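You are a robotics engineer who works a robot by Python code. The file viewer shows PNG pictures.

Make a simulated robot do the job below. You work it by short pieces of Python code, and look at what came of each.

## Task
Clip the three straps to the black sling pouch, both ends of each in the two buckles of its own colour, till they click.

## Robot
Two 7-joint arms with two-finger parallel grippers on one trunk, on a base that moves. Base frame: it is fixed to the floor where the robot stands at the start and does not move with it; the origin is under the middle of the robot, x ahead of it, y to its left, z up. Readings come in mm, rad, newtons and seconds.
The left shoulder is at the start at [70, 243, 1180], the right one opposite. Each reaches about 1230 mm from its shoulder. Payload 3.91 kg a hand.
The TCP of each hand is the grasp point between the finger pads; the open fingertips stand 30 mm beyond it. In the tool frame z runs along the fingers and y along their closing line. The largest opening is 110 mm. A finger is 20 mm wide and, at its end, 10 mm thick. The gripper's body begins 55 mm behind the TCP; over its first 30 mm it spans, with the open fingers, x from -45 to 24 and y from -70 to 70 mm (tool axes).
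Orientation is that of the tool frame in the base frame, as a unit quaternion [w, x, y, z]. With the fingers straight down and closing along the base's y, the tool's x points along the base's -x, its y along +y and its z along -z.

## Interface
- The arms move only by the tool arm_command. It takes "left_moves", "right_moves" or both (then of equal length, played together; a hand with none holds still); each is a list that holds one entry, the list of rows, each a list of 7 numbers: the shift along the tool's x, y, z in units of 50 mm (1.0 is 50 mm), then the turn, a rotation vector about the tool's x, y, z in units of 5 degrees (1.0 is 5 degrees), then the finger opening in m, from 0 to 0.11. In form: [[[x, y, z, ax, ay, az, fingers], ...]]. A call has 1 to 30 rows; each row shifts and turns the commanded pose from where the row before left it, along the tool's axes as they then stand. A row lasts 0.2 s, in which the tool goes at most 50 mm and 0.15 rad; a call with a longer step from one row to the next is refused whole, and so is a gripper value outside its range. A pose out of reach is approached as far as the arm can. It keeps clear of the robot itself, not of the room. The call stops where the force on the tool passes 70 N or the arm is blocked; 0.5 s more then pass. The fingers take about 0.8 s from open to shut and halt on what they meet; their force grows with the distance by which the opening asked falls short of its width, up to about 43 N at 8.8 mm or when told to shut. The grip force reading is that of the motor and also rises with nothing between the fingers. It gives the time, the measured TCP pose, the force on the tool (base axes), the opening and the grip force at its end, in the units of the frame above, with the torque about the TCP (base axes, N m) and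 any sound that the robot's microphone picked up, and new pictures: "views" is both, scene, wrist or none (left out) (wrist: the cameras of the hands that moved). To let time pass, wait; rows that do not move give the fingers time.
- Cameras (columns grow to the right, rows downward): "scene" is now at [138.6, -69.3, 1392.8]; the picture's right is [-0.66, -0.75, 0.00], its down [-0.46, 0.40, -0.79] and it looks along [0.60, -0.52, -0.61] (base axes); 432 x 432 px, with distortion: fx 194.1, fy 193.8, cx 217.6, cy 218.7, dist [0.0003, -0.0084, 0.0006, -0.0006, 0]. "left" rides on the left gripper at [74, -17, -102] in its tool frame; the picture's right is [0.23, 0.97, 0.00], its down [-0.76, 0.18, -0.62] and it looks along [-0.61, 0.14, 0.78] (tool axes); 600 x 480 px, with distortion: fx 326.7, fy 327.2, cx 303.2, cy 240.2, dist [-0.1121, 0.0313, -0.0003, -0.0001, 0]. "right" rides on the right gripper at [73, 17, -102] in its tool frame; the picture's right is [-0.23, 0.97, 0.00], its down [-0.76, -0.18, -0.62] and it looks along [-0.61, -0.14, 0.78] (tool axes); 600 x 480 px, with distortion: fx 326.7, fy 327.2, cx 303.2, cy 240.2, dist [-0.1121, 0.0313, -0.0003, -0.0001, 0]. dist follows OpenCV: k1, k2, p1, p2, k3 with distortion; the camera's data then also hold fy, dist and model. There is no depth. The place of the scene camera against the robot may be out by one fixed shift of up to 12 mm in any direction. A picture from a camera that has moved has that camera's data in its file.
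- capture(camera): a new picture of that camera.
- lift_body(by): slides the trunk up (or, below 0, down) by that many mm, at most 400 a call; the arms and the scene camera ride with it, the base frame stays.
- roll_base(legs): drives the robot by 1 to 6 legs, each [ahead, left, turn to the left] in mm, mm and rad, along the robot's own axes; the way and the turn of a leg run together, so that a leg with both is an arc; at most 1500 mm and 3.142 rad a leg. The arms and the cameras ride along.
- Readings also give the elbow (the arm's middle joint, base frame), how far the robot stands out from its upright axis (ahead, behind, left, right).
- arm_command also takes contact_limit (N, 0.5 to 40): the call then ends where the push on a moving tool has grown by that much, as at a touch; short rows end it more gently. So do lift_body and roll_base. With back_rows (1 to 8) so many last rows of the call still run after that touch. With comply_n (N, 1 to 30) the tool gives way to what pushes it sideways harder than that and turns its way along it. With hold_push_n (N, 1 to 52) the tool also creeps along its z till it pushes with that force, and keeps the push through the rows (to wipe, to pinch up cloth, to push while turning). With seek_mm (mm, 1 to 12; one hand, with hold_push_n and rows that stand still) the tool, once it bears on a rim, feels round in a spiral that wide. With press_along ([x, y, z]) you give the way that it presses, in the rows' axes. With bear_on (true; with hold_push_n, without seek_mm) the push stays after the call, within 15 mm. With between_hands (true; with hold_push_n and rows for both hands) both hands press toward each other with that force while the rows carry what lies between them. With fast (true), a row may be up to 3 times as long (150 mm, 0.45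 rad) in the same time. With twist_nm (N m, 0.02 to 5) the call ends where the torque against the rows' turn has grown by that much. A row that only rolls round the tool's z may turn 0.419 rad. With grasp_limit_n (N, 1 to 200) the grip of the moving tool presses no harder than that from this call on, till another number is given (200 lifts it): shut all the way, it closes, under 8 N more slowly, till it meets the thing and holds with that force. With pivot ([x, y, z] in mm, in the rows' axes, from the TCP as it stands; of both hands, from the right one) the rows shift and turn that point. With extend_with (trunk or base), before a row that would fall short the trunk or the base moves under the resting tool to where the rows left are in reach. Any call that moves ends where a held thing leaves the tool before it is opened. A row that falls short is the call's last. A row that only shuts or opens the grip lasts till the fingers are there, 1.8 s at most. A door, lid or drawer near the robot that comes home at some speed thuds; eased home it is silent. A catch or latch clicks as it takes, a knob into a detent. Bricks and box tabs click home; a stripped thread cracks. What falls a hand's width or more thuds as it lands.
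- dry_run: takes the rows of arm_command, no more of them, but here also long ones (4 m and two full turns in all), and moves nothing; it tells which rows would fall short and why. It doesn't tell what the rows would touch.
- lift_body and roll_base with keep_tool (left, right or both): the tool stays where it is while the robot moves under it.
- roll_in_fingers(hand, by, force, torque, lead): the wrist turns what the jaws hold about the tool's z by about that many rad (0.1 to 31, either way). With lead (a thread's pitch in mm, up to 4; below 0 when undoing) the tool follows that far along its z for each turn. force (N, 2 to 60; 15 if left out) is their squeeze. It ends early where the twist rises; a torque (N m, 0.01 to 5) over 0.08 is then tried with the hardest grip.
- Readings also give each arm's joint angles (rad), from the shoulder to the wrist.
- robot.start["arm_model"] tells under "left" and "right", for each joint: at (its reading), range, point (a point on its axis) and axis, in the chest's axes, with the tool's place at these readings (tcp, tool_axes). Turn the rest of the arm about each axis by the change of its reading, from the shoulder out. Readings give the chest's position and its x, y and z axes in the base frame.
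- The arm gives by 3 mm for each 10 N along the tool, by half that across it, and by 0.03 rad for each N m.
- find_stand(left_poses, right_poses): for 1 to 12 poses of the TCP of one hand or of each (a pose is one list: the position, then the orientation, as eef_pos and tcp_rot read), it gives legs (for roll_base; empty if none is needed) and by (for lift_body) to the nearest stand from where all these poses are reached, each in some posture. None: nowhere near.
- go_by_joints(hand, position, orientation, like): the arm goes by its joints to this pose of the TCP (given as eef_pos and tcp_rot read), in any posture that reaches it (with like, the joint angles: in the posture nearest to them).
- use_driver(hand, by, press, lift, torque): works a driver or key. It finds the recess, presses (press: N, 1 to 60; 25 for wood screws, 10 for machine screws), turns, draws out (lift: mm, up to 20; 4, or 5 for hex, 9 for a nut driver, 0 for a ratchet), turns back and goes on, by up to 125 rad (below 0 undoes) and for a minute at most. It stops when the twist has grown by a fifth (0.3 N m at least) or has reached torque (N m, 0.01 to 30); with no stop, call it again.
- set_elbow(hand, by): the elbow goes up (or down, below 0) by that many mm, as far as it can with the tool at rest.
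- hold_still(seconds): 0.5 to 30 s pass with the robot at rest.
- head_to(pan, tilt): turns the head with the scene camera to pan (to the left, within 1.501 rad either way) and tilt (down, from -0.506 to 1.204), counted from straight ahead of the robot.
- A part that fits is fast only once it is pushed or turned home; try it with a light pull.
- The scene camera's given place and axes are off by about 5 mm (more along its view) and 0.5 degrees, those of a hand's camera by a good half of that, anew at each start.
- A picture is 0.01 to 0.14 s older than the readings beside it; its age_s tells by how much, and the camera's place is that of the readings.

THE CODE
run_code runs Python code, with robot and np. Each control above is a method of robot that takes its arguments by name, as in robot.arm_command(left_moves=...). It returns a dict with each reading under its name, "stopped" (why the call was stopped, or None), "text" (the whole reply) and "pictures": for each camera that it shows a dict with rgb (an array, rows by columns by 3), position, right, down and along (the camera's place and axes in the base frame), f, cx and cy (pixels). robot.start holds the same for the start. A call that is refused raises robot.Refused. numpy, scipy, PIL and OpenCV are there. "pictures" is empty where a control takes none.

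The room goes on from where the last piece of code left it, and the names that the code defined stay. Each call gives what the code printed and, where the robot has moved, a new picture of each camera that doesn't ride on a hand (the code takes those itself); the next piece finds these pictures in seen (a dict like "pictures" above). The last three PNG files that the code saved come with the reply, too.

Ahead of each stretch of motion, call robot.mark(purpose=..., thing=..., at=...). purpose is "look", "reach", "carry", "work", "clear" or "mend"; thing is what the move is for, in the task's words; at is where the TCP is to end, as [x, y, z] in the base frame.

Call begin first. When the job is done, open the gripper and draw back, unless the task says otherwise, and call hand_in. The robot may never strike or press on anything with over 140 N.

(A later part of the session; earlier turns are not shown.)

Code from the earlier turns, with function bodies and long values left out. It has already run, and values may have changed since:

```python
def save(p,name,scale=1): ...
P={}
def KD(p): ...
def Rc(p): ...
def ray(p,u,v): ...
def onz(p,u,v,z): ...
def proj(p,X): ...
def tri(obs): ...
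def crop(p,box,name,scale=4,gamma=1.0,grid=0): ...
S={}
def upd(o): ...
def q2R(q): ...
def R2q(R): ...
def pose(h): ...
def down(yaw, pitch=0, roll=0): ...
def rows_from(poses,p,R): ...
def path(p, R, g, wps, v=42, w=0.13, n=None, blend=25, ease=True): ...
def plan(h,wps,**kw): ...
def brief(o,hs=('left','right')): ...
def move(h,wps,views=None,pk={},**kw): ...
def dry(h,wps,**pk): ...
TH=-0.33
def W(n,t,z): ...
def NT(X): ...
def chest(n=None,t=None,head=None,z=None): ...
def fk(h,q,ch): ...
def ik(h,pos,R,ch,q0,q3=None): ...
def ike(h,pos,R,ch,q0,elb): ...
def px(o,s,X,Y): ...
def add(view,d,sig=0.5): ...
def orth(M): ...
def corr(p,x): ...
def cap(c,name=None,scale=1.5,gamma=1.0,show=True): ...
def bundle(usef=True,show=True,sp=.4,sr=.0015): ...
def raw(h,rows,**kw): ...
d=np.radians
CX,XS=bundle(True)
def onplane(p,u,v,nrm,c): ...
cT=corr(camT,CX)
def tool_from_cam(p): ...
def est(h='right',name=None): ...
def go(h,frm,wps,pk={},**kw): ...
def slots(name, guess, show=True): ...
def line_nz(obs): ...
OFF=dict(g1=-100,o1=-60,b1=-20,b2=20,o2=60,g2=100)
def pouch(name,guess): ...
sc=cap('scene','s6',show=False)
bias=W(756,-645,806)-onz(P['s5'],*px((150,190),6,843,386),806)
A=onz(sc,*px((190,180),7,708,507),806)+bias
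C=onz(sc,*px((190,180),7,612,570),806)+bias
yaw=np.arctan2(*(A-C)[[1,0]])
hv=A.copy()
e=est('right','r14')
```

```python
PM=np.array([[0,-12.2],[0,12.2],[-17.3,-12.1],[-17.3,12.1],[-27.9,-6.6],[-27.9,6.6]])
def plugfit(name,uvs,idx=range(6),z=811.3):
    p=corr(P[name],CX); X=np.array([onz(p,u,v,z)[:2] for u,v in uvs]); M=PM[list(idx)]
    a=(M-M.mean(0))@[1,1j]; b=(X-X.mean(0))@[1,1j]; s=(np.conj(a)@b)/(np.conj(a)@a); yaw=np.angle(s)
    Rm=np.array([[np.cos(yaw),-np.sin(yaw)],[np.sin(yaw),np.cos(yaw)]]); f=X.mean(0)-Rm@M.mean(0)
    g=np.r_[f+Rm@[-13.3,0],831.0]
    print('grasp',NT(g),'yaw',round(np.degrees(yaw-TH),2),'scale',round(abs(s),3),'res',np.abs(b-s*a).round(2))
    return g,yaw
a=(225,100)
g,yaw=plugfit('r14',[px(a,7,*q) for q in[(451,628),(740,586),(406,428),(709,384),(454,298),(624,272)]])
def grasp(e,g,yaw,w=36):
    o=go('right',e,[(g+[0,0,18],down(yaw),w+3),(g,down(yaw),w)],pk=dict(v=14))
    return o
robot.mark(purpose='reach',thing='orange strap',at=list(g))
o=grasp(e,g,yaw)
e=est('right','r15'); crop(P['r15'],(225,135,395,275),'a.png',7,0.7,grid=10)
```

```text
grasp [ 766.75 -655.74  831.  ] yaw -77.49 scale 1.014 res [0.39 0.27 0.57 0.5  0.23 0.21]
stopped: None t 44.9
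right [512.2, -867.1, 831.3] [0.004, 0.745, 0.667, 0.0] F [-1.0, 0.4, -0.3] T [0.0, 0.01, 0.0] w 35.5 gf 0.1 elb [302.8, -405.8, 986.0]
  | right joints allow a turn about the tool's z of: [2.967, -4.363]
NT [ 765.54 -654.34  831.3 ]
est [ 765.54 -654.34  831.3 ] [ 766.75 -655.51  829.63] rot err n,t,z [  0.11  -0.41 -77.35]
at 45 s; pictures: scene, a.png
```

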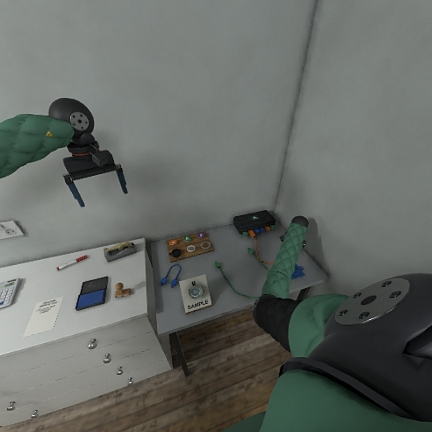

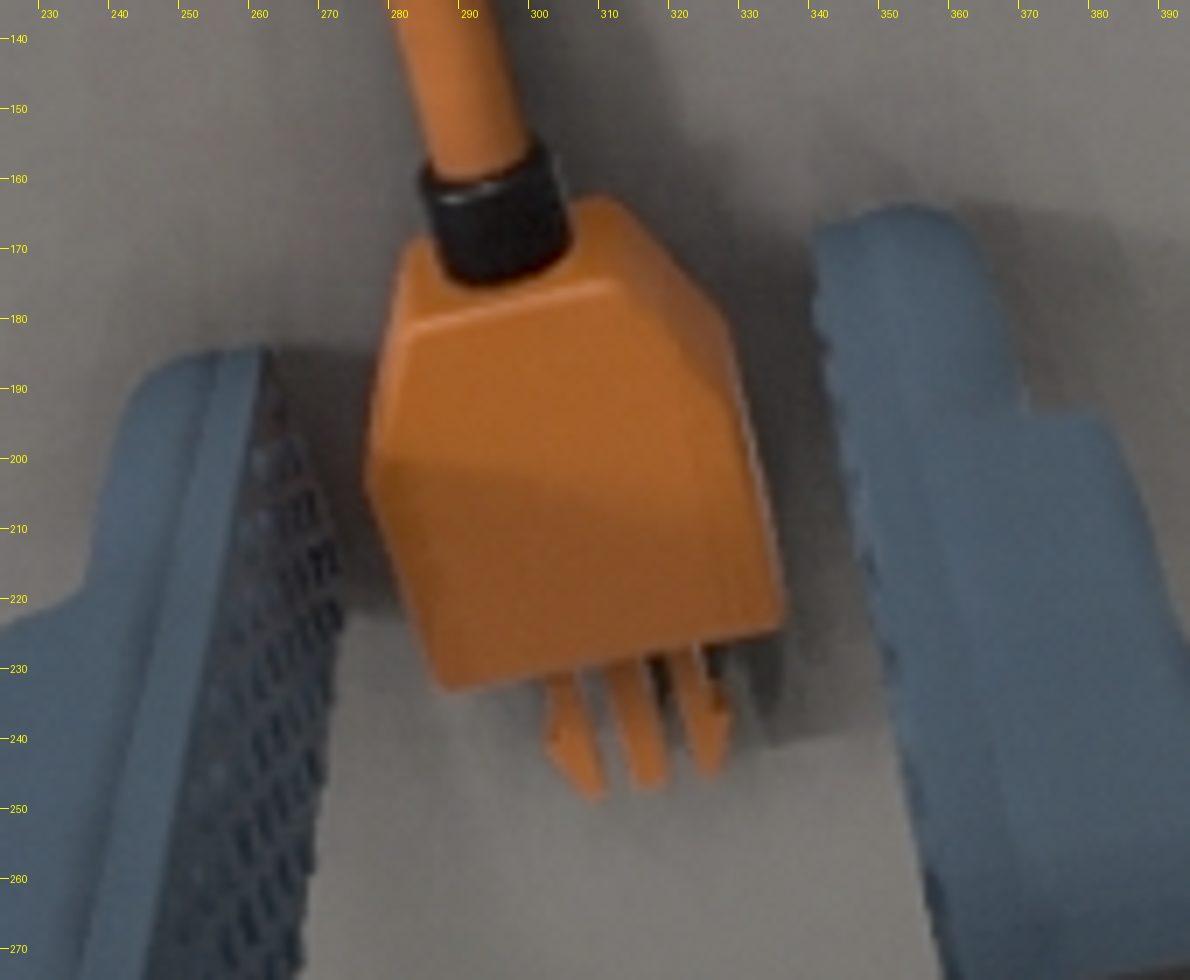

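```python
o=raw('right',[[0,0,0,0,0,0,0.0]])
e=est('right','r16')
pre=W(934,-628,847)
robot.mark(purpose='carry',thing='orange strap',at=list(pre))
if 22<S['right_grip_width']<26:
    o=go('right',e,[(e[0]+W(4,0,22),down(yaw+0.05),0),(W(840,-650,875),down(TH-d(35)),0),(W(910,-629,856),down(TH-d(2)),0),(pre,down(TH),0)],pk=dict(v=30,w=0.12))
e=est('right','r17'); crop(P['r17'],(0,0,600,480),'b.png',1.7,0.7,grid=50); crop(P['r17'],(260,160,390,290),'a.png',8,0.7,grid=10)
```

```text
stopped: None t 45.4
right [512.4, -867.5, 830.9] [0.003, 0.745, 0.667, 0.0] F [-0.7, -0.1, -0.1] T [0.0, 0.02, 0.01] w 23.7 gf 43.3 elb [305.3, -408.4, 981.1]
  | right joints allow a turn about the tool's z of: [2.967, -4.363]
NT [ 765.86 -654.65  830.9 ]
est [ 765.86 -654.65  830.9 ] [ 767.07 -655.84  829.3 ] rot err n,t,z [  0.08  -0.31 -77.35]
stopped: None t 49.4
right [680.5, -897.6, 847.1] [0.0, 0.166, 0.986, 0.0] F [-0.6, 0.0, -0.2] T [0.03, 0.01, -0.02] w 23.7 gf 43.1 elb [332.5, -524.6, 1063.0]
  | right joints allow a turn about the tool's z of: [3.84, -2.793]
NT [ 934.64 -628.66  847.1 ]
est [ 934.64 -628.66  847.1 ] [ 935.05 -626.51  845.61] rot err n,t,z [ 0.03  0.11 -0.14]
at 49 s; pictures: scene, b.png, a.png
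```

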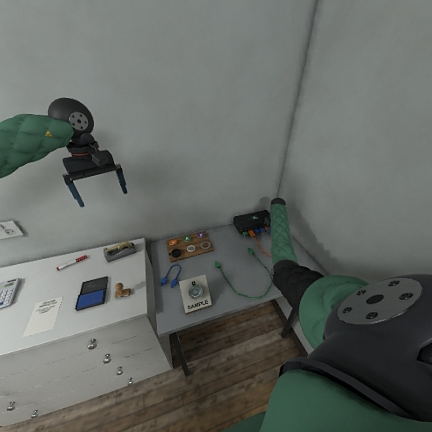

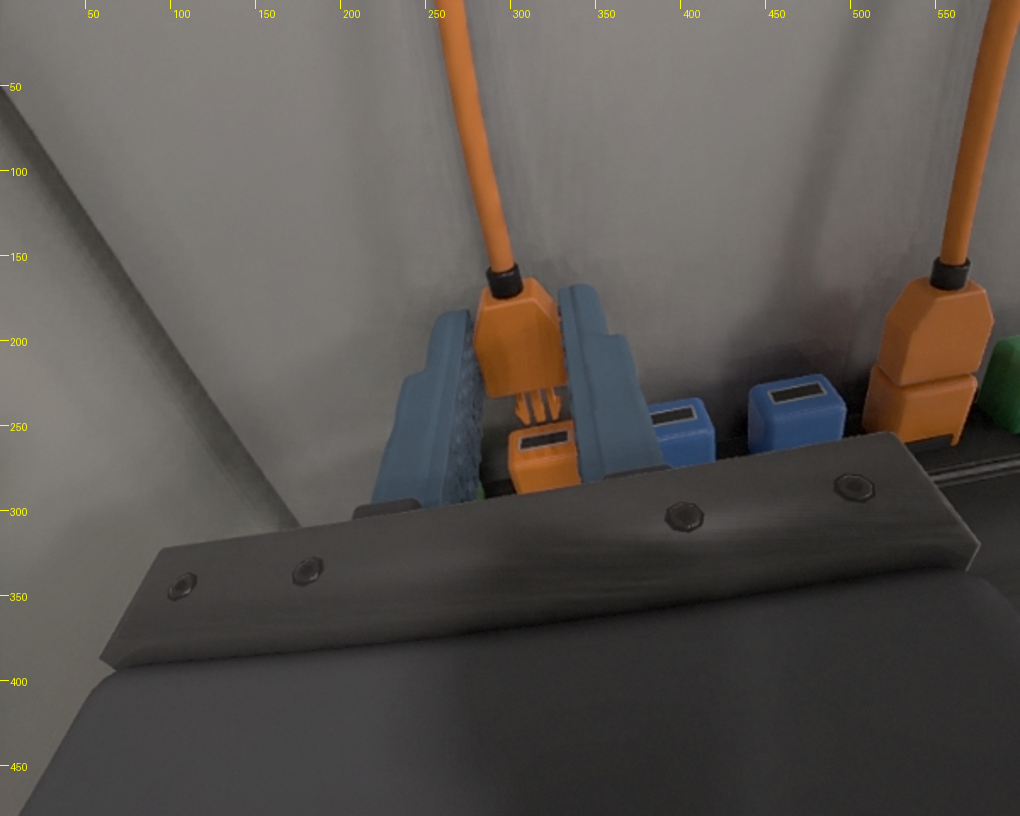

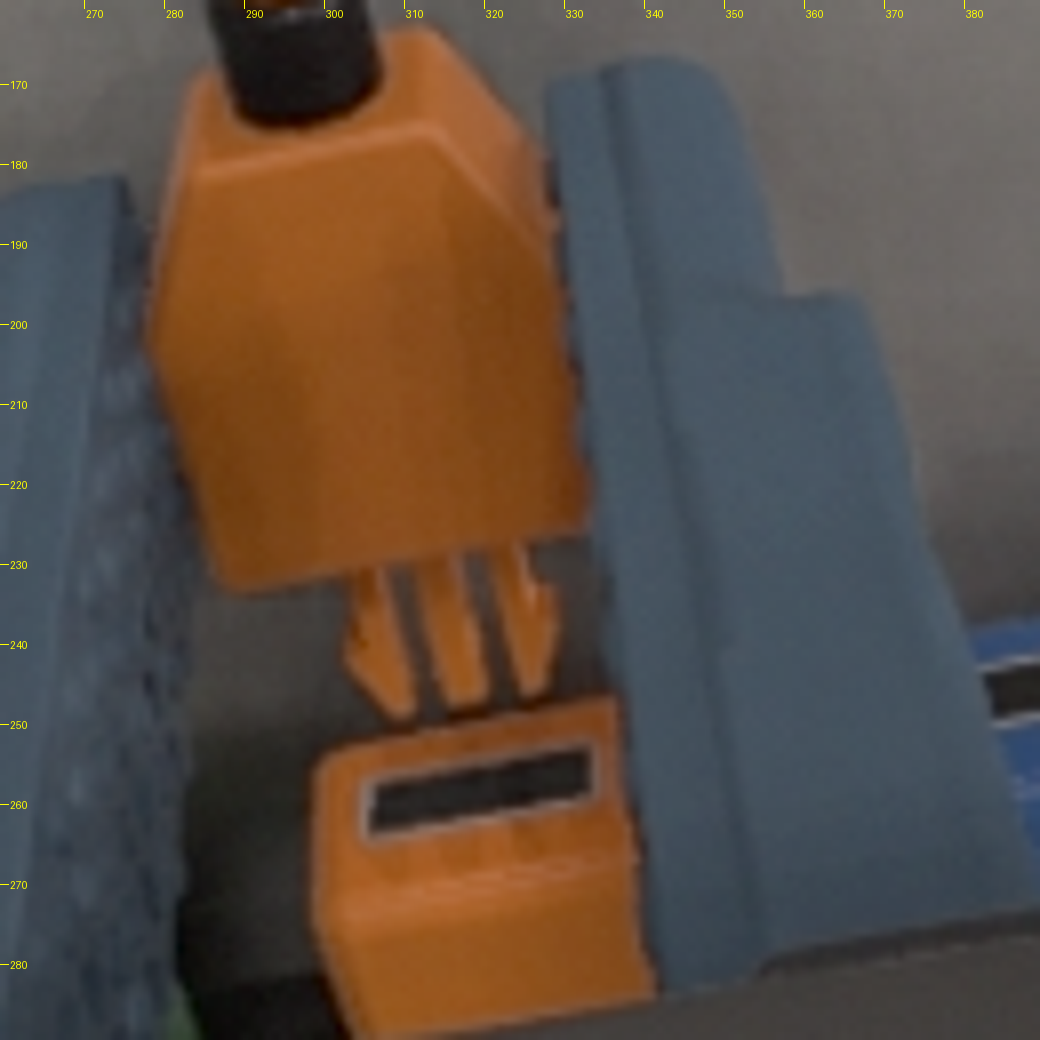

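```python
def slot_tool(name,guess,k):
    _,ang,mid,z=pouch(name,guess)
    s=OFF[k]*0.9975; X=W(mid[0]-np.sin(ang)*s,mid[1]+np.cos(ang)*s,z)
    pT,RT=tool_from_cam(P[name]); x=RT.inv().apply(X-pT); print('   ',name,k,'in tool',x); return x,ang
slot_tool('r7',dict(g1=(87,302.5),o1=(137.5,294.5),b1=(193,285.5),o2=(322,264.5)),'o2')
slot_tool('r9',dict(g1=(56.5,279),o1=(113,270),b1=(174,260.5),g2=(394,229)),'o2')
slot_tool('r10',dict(g1=(45,265),o1=(103,257.5),b1=(167.5,249.5),g2=(393.5,222)),'o2')
slot_tool('r11',dict(g1=(43,261),o1=(100,253),b1=(164.5,244),g2=(393,213.5)),'o2')
slot_tool('r12',dict(g1=(51,273),o1=(106,263),b1=(167,251),g2=(392,209)),'o2')
x,ang=slot_tool('r17',dict(o1=(319.5,258),b2=(468.5,230.5)),'o1')
for z in(22,23): print('tip',onplane(cT,*px((260,160),8,467,704),np.array([0,0,1.]),z))
```

```text
pouch mid [ 943.18 -557.48] scaled [ 943.55 -557.71] z 822.4 angle -0.21 res 0.14
    r7 o2 in tool [-45.84  -0.85  28.03]
pouch mid [ 953.79 -556.34] scaled [ 953.6  -556.19] z 823.1 angle -2.72 res 0.09
    r9 o2 in tool [-24.78   0.14  23.71]
pouch mid [ 965.02 -554.37] scaled [ 966.44 -555.56] z 820.8 angle -4.69 res 0.1
    r10 o2 in tool [-18.87   0.23  23.84]
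pouch mid [ 968.78 -557.12] scaled [ 968.96 -557.28] z 822.5 angle -4.29 res 0.05
    r11 o2 in tool [-14.45   0.27  24.12]
pouch mid [ 975.2 -566.4] scaled [ 975.15 -566.36] z 822.9 angle -0.48 res 0.09
    r12 o2 in tool [-13.88  -0.22  23.87]
pouch mid [ 970.76 -568.23] scaled [ 973.08 -567.41] z 820.1 angle 0.33 res 0.0
    r17 o1 in tool [-38.47  -0.72  25.32]
tip [-28.01   0.11  22.  ]
tip [-28.84  -0.02  23.  ]
at 49 s; pictures: none, as the robot has not moved
```

```python
def push(dy,dz,dist,lim=22,first=4):
    rows=[[-first/50,dy/50,dz/50,0,0,0,0]]; n=int(np.ceil((dist-first)/2))
    rows+=[[-(dist-first)/n/50,0,0,0,0,0,0]]*n
    o=raw('right',rows,contact_limit=lim); print('F',NT(np.array(S['right_force']))); return o
robot.mark(purpose='work',thing='orange strap',at=list(W(963,-628,847)))
o=push(-0.9,0.6,33)
e=est('right','r18'); crop(P['r18'],(0,0,600,480),'b.png',1.7,0.7,grid=50); crop(P['r18'],(260,160,390,290),'a.png',8,0.7,grid=10)
```

```text
stopped: stopped in row 16 (right hand): the force on the tool changed by as much as was asked; the commanded pose now lies on the row's line, as far along as the tool got t 53.5
right [706.5, -906.8, 846.3] [-0.005, 0.162, 0.987, 0.003] F [-4.9, 4.3, 1.8] T [0.08, 0.0, 0.11] w 23.7 gf 42.8 elb [356.0, -541.4, 1096.3]
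  | right joints allow a turn about the tool's z of: [3.665, -2.793]
  | heard: snap
  | stopped in row 16 (right hand): the force on the tool changed by as much as was asked; the commanded pose now lies on the row's line, as far along as the tool got
NT [ 962.22 -628.93  846.3 ]
F [-6.03  2.48  1.8 ]
est [ 962.22 -628.93  846.3 ] [ 962.37 -628.03  845.7 ] rot err n,t,z [0.2  0.68 0.38]
at 54 s; pictures: scene, b.png, a.png
```

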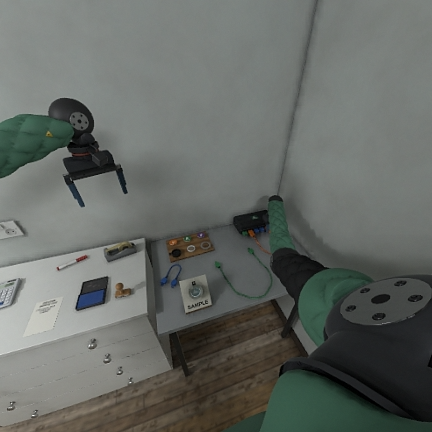

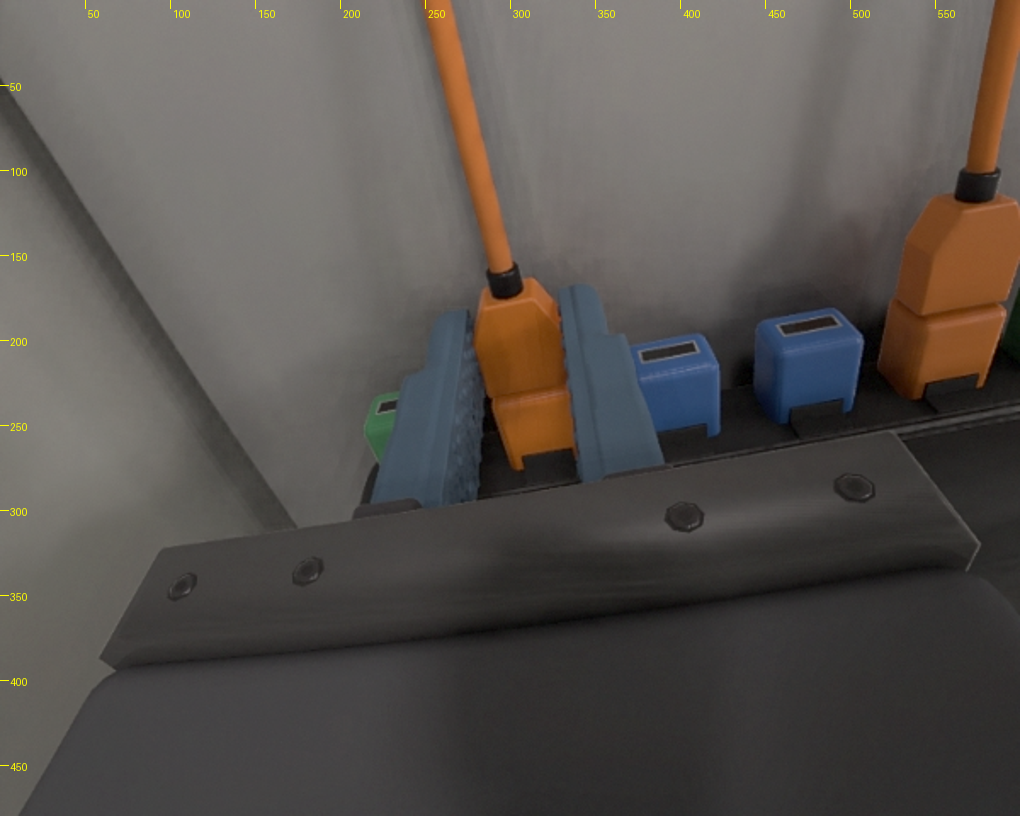

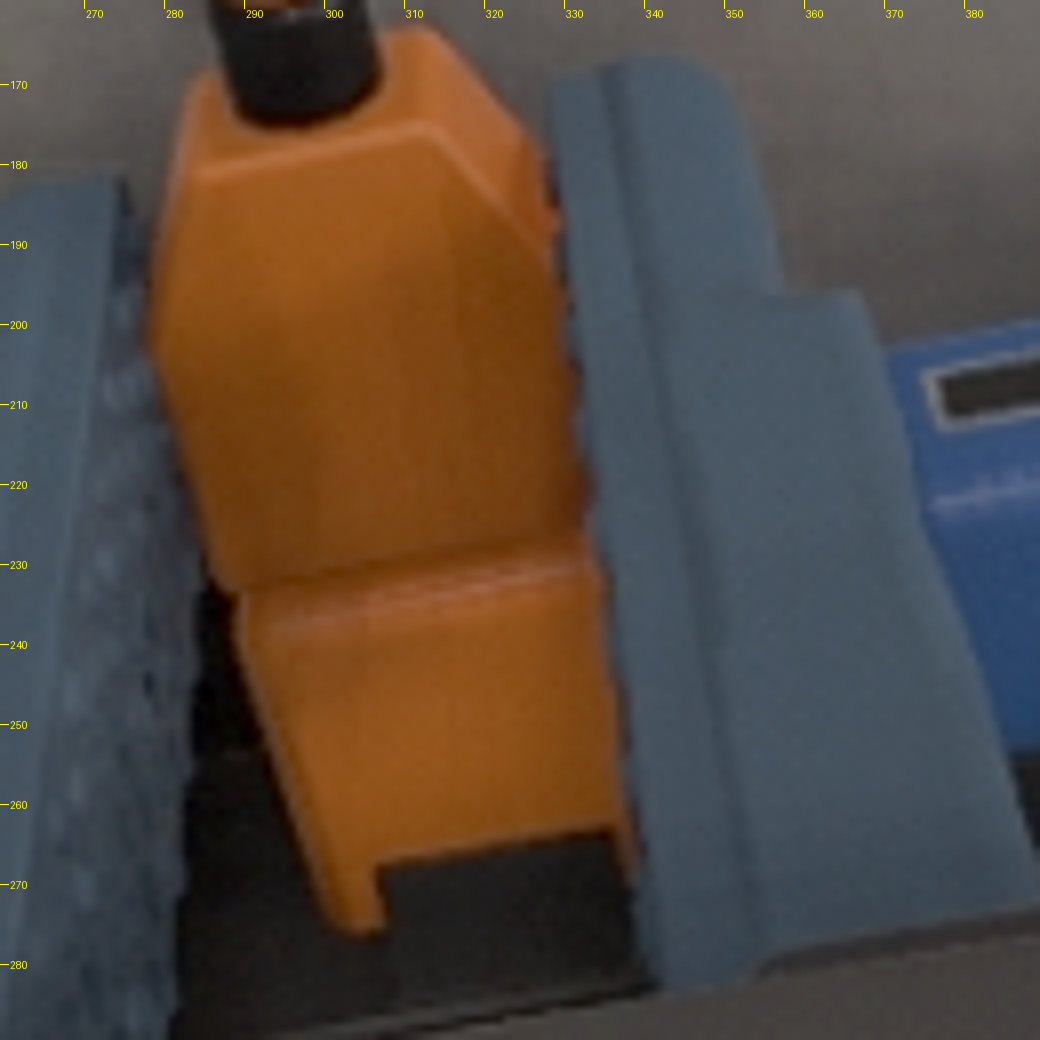

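```python
print(S['right_joint angles'],S['chest position'])
pouch('r18',dict(b1=(392.5,206),b2=(474.5,191)))
o=raw('right',[[2.2/50,0,0,0,0,0,0]]*2)
e=est('right','r19'); crop(P['r19'],(260,160,390,290),'a.png',6,0.7,grid=10)
pouch('r19',dict(b1=(392.5,206),b2=(474.5,191)))
dry('right',[(W(970,-668,850),down(TH),0)])
sc=cap('scene','s7',show=False); crop(sc,(150,190,340,340),'b.png',6,0.8,grid=20)
gA,yA=plugfit('r7',[px((360,0),7,*q) for q in[(185,720),(565,580),(112,440),(515,282),(158,217),(385,130)]])
print(proj(sc,gA*[1,1,0]+[0,0,806]-bias))
```

```text
[0.625, 0.541, 0.654, 0.745, -0.021, -1.548, -0.497] [13.8, -3.6, 1444.4]
pouch mid [ 973.69 -568.01] scaled [ 974.64 -567.55] z 821.4 angle 0.43 res 0.0
stopped: None t 54.4
right [701.5, -906.6, 845.7] [-0.002, 0.165, 0.986, 0.001] F [0.7, 0.2, -1.0] T [-0.01, -0.02, 0.03] w 23.7 gf 43.0 elb [353.8, -535.0, 1089.3]
  | right joints allow a turn about the tool's z of: [3.665, -2.793]
NT [ 957.43 -630.37  845.7 ]
est [ 957.43 -630.37  845.7 ] [ 958.57 -628.27  846.5 ] rot err n,t,z [ 0.08  0.23 -0.1 ]
pouch mid [ 971.46 -568.08] scaled [ 971.69 -567.98] z 822.5 angle -0.24 res 0.0
3 every row is in reach
grasp [ 850.47 -443.32  831.  ] yaw 8.85 scale 0.998 res [0.15 0.12 0.12 0.24 0.1  0.17]
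[[251.43 250.34]]
at 54 s; pictures: scene, a.png, b.png
```

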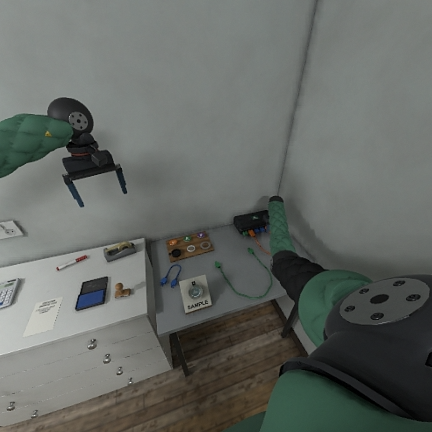

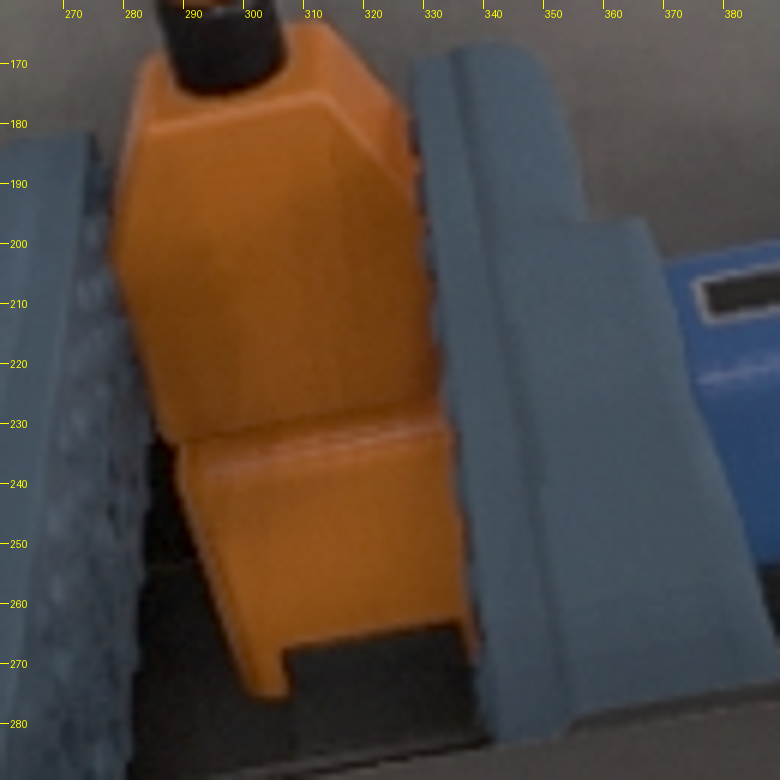

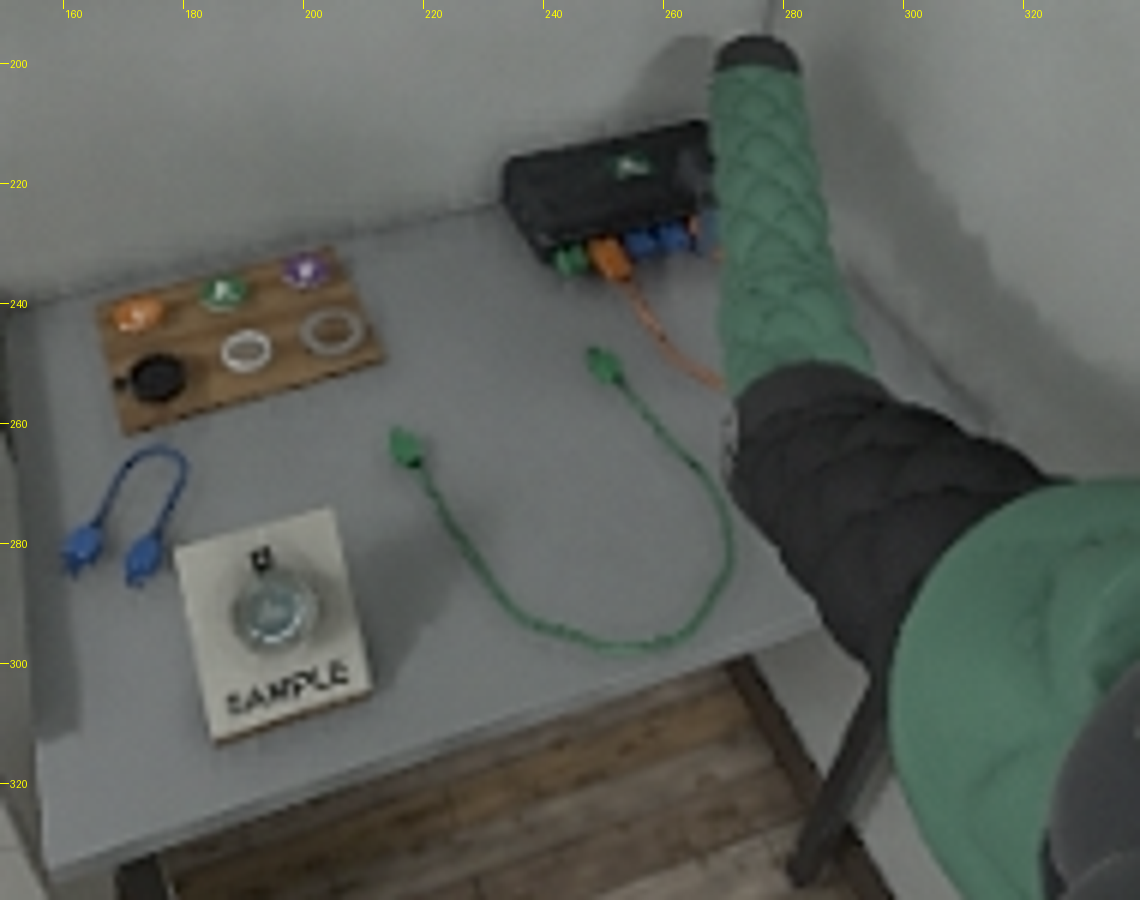

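```python
robot.mark(purpose='clear',thing='orange strap',at=list(e[0]+[0,0,40]))
o=raw('right',[[0,0,0,0,0,0,0.033]])
hv=gA+[0,0,30]
robot.mark(purpose='reach',thing='green strap',at=list(gA))
e=est('right')
o=go('right',e,[(e[0]+[0,0,30],down(TH),33),(e[0]+W(-30,40,50),down(TH+0.03),38),(hv+W(10,-20,20),down(yA),42),(hv,down(yA),42)],pk=dict(v=38))
e=est('right','r20'); crop(P['r20'],(0,0,600,480),'b.png',1.7,0.7,grid=50); crop(P['r20'],(225,110,395,250),'a.png',7,0.7,grid=10)
```

```text
stopped: None t 55.7
right [700.9, -906.3, 846.0] [-0.003, 0.165, 0.986, 0.001] F [0.0, -1.2, 0.1] T [-0.01, 0.0, 0.03] w 32.7 gf 0.1 elb [350.0, -537.2, 1086.9]
  | right joints allow a turn about the tool's z of: [3.84, -2.793]
NT [ 956.76 -630.28  846.  ]
est [ 956.76 -630.28  846.  ] [ 956.71 -628.14  845.93] rot err n,t,z [ 0.11  0.34 -0.09]
stopped: None t 58.2
right [661.2, -696.2, 861.3] [0.001, 0.088, 0.996, -0.004] F [-0.2, -0.6, 0.0] T [0.0, 0.01, -0.02] w 42.1 gf 0.0 elb [264.5, -387.4, 962.7]
  | right joints allow a turn about the tool's z of: [4.189, -3.142]
NT [ 851.12 -444.38  861.3 ]
est [ 851.12 -444.38  861.3 ] [ 850.99 -441.41  861.9 ] rot err n,t,z [-0.32 -0.12  8.76]
at 58 s; pictures: scene, b.png, a.png
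```

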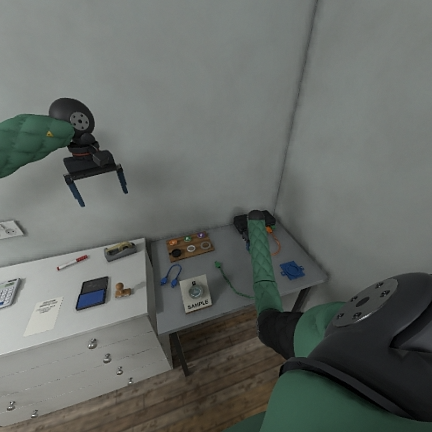

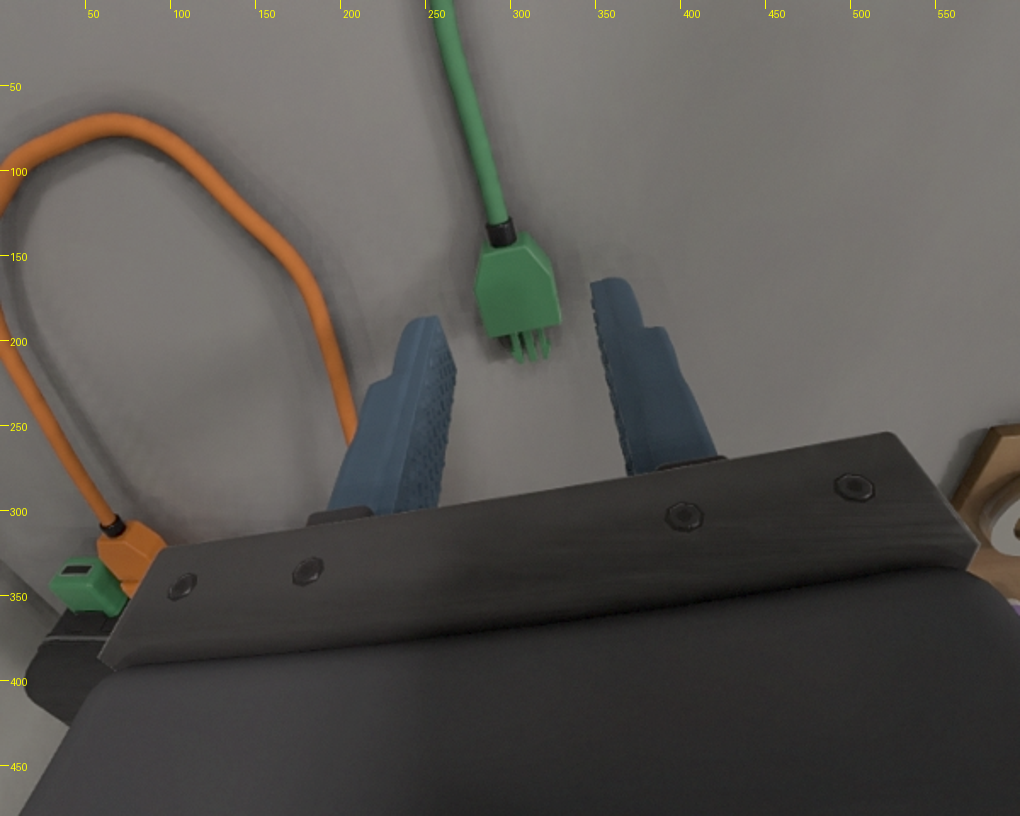

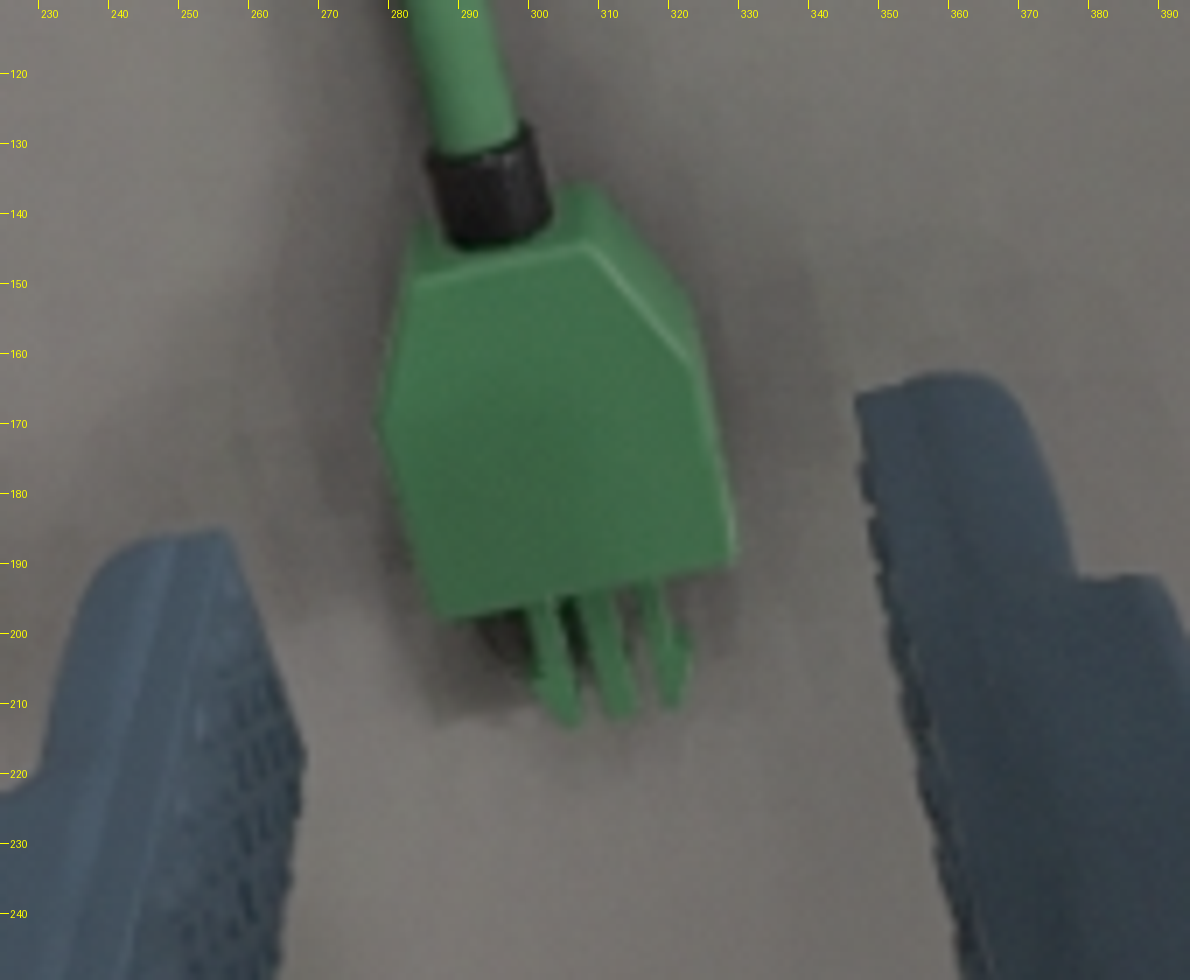

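```python
a=(225,110)
g,yaw=plugfit('r20',[px(a,7,*q) for q in[(434,619),(737,565),(377,421),(692,365),(414,286),(589,247)]])
b=tool_from_cam(P['r20']); e2=(np.r_[b[0][:2],e[0][2]],e[1])
o=grasp(e2,g-[0,0,0.3],yaw)
e=est('right','r21')
if np.linalg.norm(S['right_force'])<5:
    o=raw('right',[[0,0,0,0,0,0,0.0]])
e=est('right','r22'); crop(P['r22'],(260,160,390,290),'a.png',8,0.7,grid=10)
print('orange loop',[NT(onz(corr(P['r20'],CX),u/1.7,v/1.7,803)) for u,v in[(115,124),(2,175),(300,270),(45,410)]])
```

```text
grasp [ 849.96 -442.93  831.  ] yaw 7.73 scale 1.009 res [0.12 0.33 0.51 0.12 0.22 0.21]
stopped: None t 59.7
right [660.2, -696.1, 829.9] [0.002, 0.096, 0.995, 0.001] F [-1.1, 1.4, 1.0] T [-0.01, 0.03, -0.05] w 39.6 gf 0.1 elb [261.9, -388.8, 958.4]
  | right joints allow a turn about the tool's z of: [4.189, -3.142]
NT [ 850.14 -444.61  829.9 ]
est [ 850.14 -444.61  829.9 ] [ 850.67 -443.46  832.07] rot err n,t,z [ 0.24 -0.11  7.95]
stopped: None t 60.3
right [660.3, -697.8, 828.8] [0.0, 0.097, 0.995, 0.001] F [0.5, -0.2, 0.1] T [-0.03, -0.01, 0.02] w 23.6 gf 43.2 elb [257.9, -387.0, 960.2]
  | right joints allow a turn about the tool's z of: [4.189, -3.142]
NT [ 850.79 -446.18  828.8 ]
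est [ 850.79 -446.18  828.8 ] [ 850.06 -443.86  829.54] rot err n,t,z [0.18 0.09 7.83]
orange loop [array([ 788.82, -553.9 ,  803.  ]), array([ 798.1 , -598.14,  803.  ]), array([ 839.39, -512.57,  803.  ]), array([ 888.32, -642.52,  803.  ])]
at 60 s; pictures: scene, a.png
```

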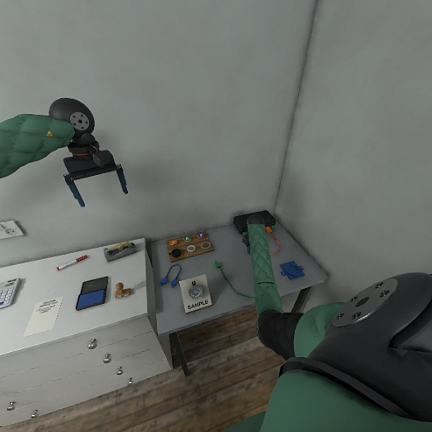

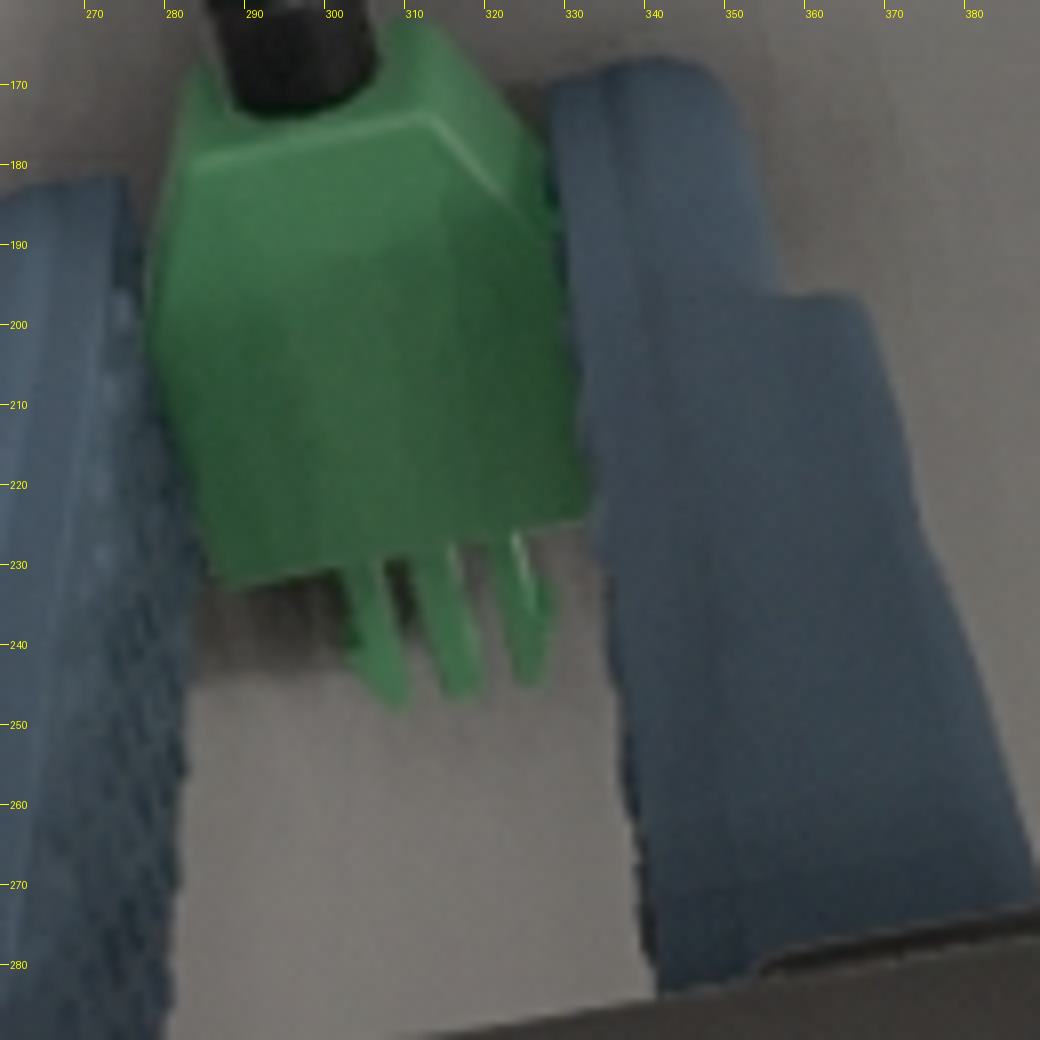

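```python
pre=W(934,-668,847)
robot.mark(purpose='carry',thing='green strap',at=list(pre))
o=go('right',e,[(e[0]+W(-2,-6,28),down(yaw),0),(W(828,-540,878),down(TH-d(14)),0),(W(828,-630,878),down(TH-d(18)),0),(W(865,-668,868),down(TH-d(6)),0),(W(915,-668,850),down(TH),0),(pre,down(TH),0)],pk=dict(v=30,w=0.12))
e=est('right','r23'); crop(P['r23'],(0,0,600,480),'b.png',1.7,0.7,grid=50); crop(P['r23'],(260,160,390,290),'a.png',8,0.7,grid=10)
print(S['right_joint angles'],NT(np.array(S['right_elbow'])))
```

```text
stopped: None t 63.5
right [665.0, -935.9, 848.2] [0.0, 0.167, 0.986, 0.0] F [-0.1, -0.8, 0.2] T [0.0, 0.03, -0.02] w 23.6 gf 42.9 elb [333.5, -549.0, 1083.5]
  | right joints allow a turn about the tool's z of: [3.84, -2.793]
NT [ 932.39 -669.91  848.2 ]
est [ 932.39 -669.91  848.2 ] [ 932.76 -668.18  849.49] rot err n,t,z [ 0.07 -0.01 -0.28]
[0.564, 0.56, 0.703, 0.803, 0.005, -1.564, -0.532] [ 493.4  -411.31 1083.5 ]
at 64 s; pictures: scene, b.png, a.png
```

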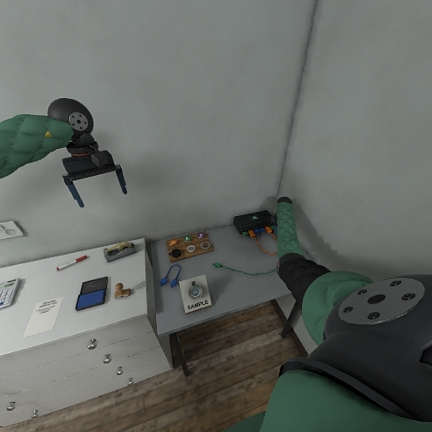

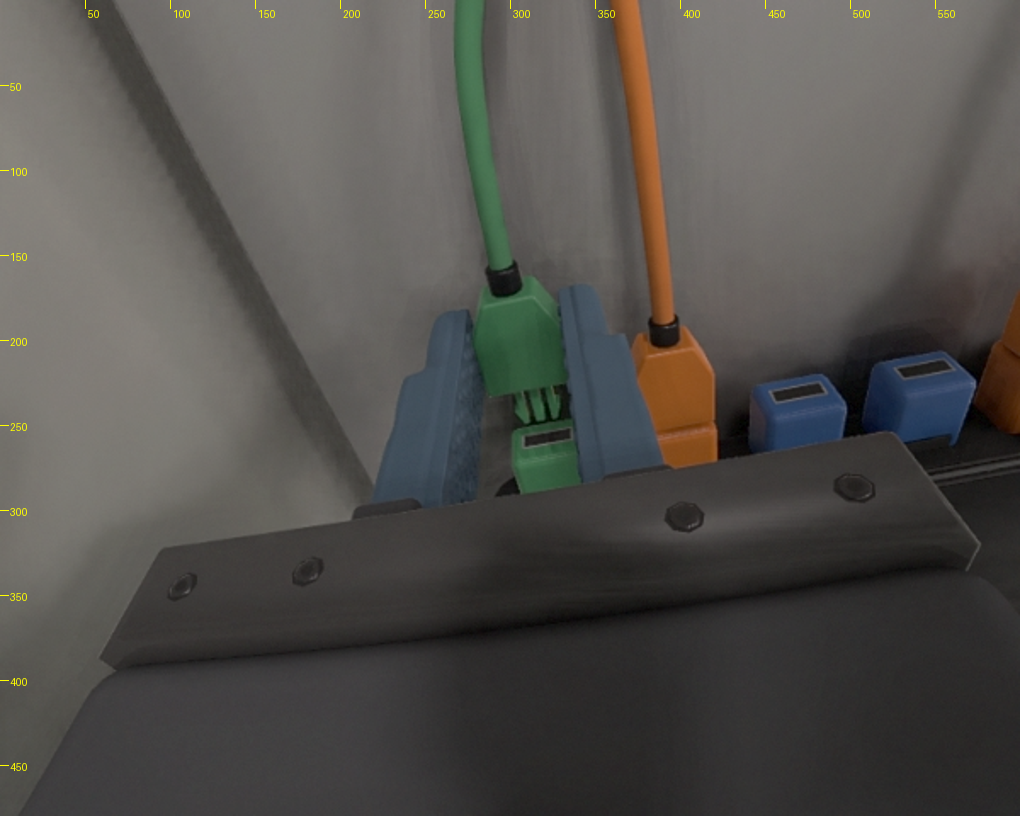

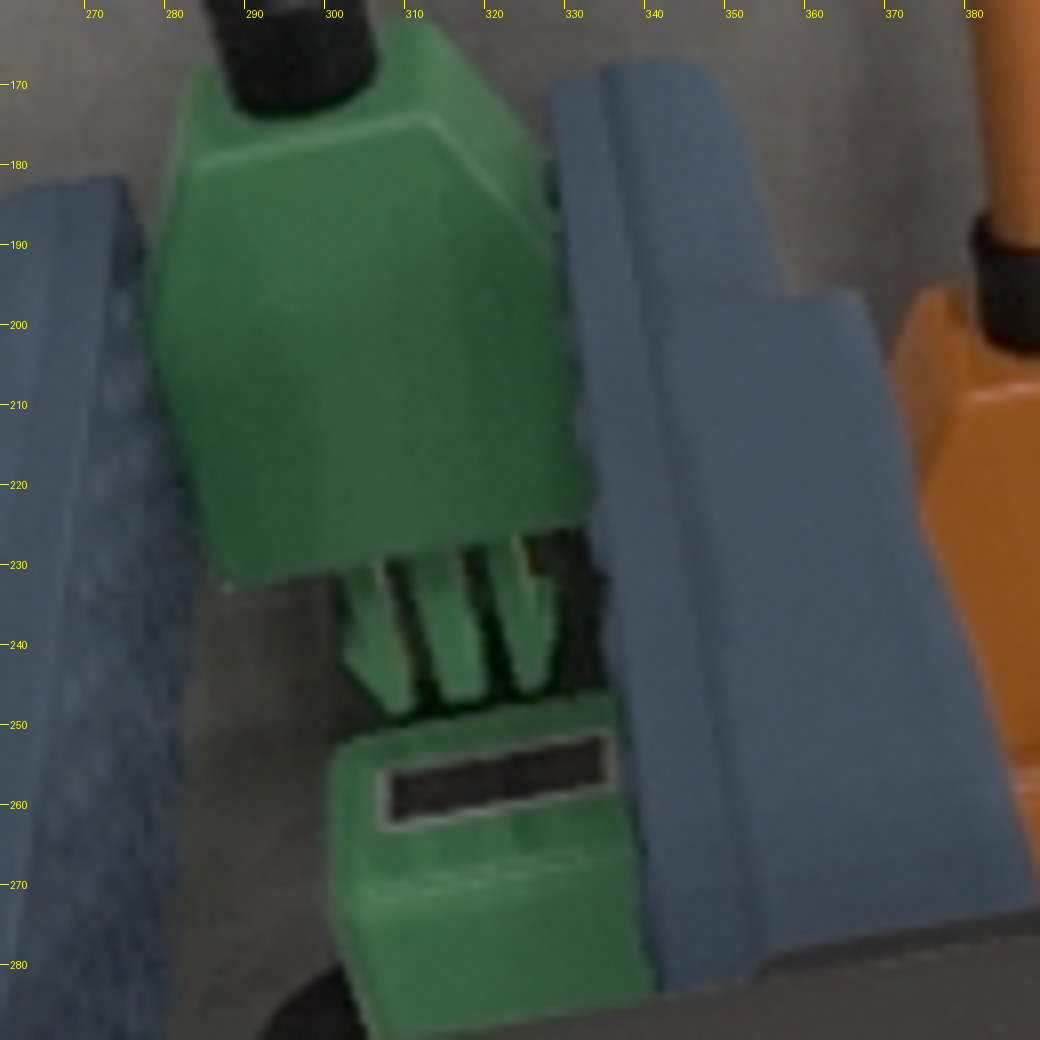

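```python
x,ang=slot_tool('r23',dict(g1=(321.7,256.8),b1=(469,230.5),b2=(544,217)),'g1')
slot_tool('r18',dict(b1=(392.5,206),b2=(474.5,191)),'o1'); slot_tool('r19',dict(b1=(392.5,206),b2=(474.5,191)),'o1')
for z in(22,23): print('tip',onplane(cT,*px((260,160),8,466,700),np.array([0,0,1.]),z))
```

```text
pouch mid [ 972.39 -568.05] scaled [ 972.3  -568.11] z 822.9 angle -0.4 res 0.03
    r23 g1 in tool [-38.83   0.41  26.6 ]
pouch mid [ 973.69 -568.01] scaled [ 974.64 -567.55] z 821.4 angle 0.43 res 0.0
    r18 o1 in tool [-13.03   0.46  24.14]
pouch mid [ 971.46 -568.08] scaled [ 971.69 -567.98] z 822.5 angle -0.24 res 0.0
    r19 o1 in tool [-12.96   0.44  23.98]
tip [-27.67   0.12  22.  ]
tip [-28.49  -0.02  23.  ]
at 64 s; pictures: none, as the robot has not moved
```

```python
robot.mark(purpose='work',thing='green strap',at=list(W(963,-668,847)))
o=push(0.1,2.6,33.5,first=3.5)
e=est('right','r24'); crop(P['r24'],(0,0,600,480),'b.png',1.7,0.7,grid=50); crop(P['r24'],(260,160,390,290),'a.png',8,0.7,grid=10)
```

```text
stopped: None t 67.2
right [694.1, -944.6, 845.8] [-0.005, 0.165, 0.986, 0.002] F [-16.5, 5.0, 2.4] T [0.09, 0.28, 0.06] w 23.6 gf 43.2 elb [363.9, -570.3, 1132.0]
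  | right joints allow a turn about the tool's z of: [3.665, -2.618]
  | heard: snap
NT [ 962.74 -668.71  845.8 ]
F [-17.23  -0.62   2.4 ]
est [ 962.74 -668.71  845.8 ] [ 963.23 -668.37  847.33] rot err n,t,z [ 0.13  0.66 -0.07]
at 67 s; pictures: scene, b.png, a.png
```

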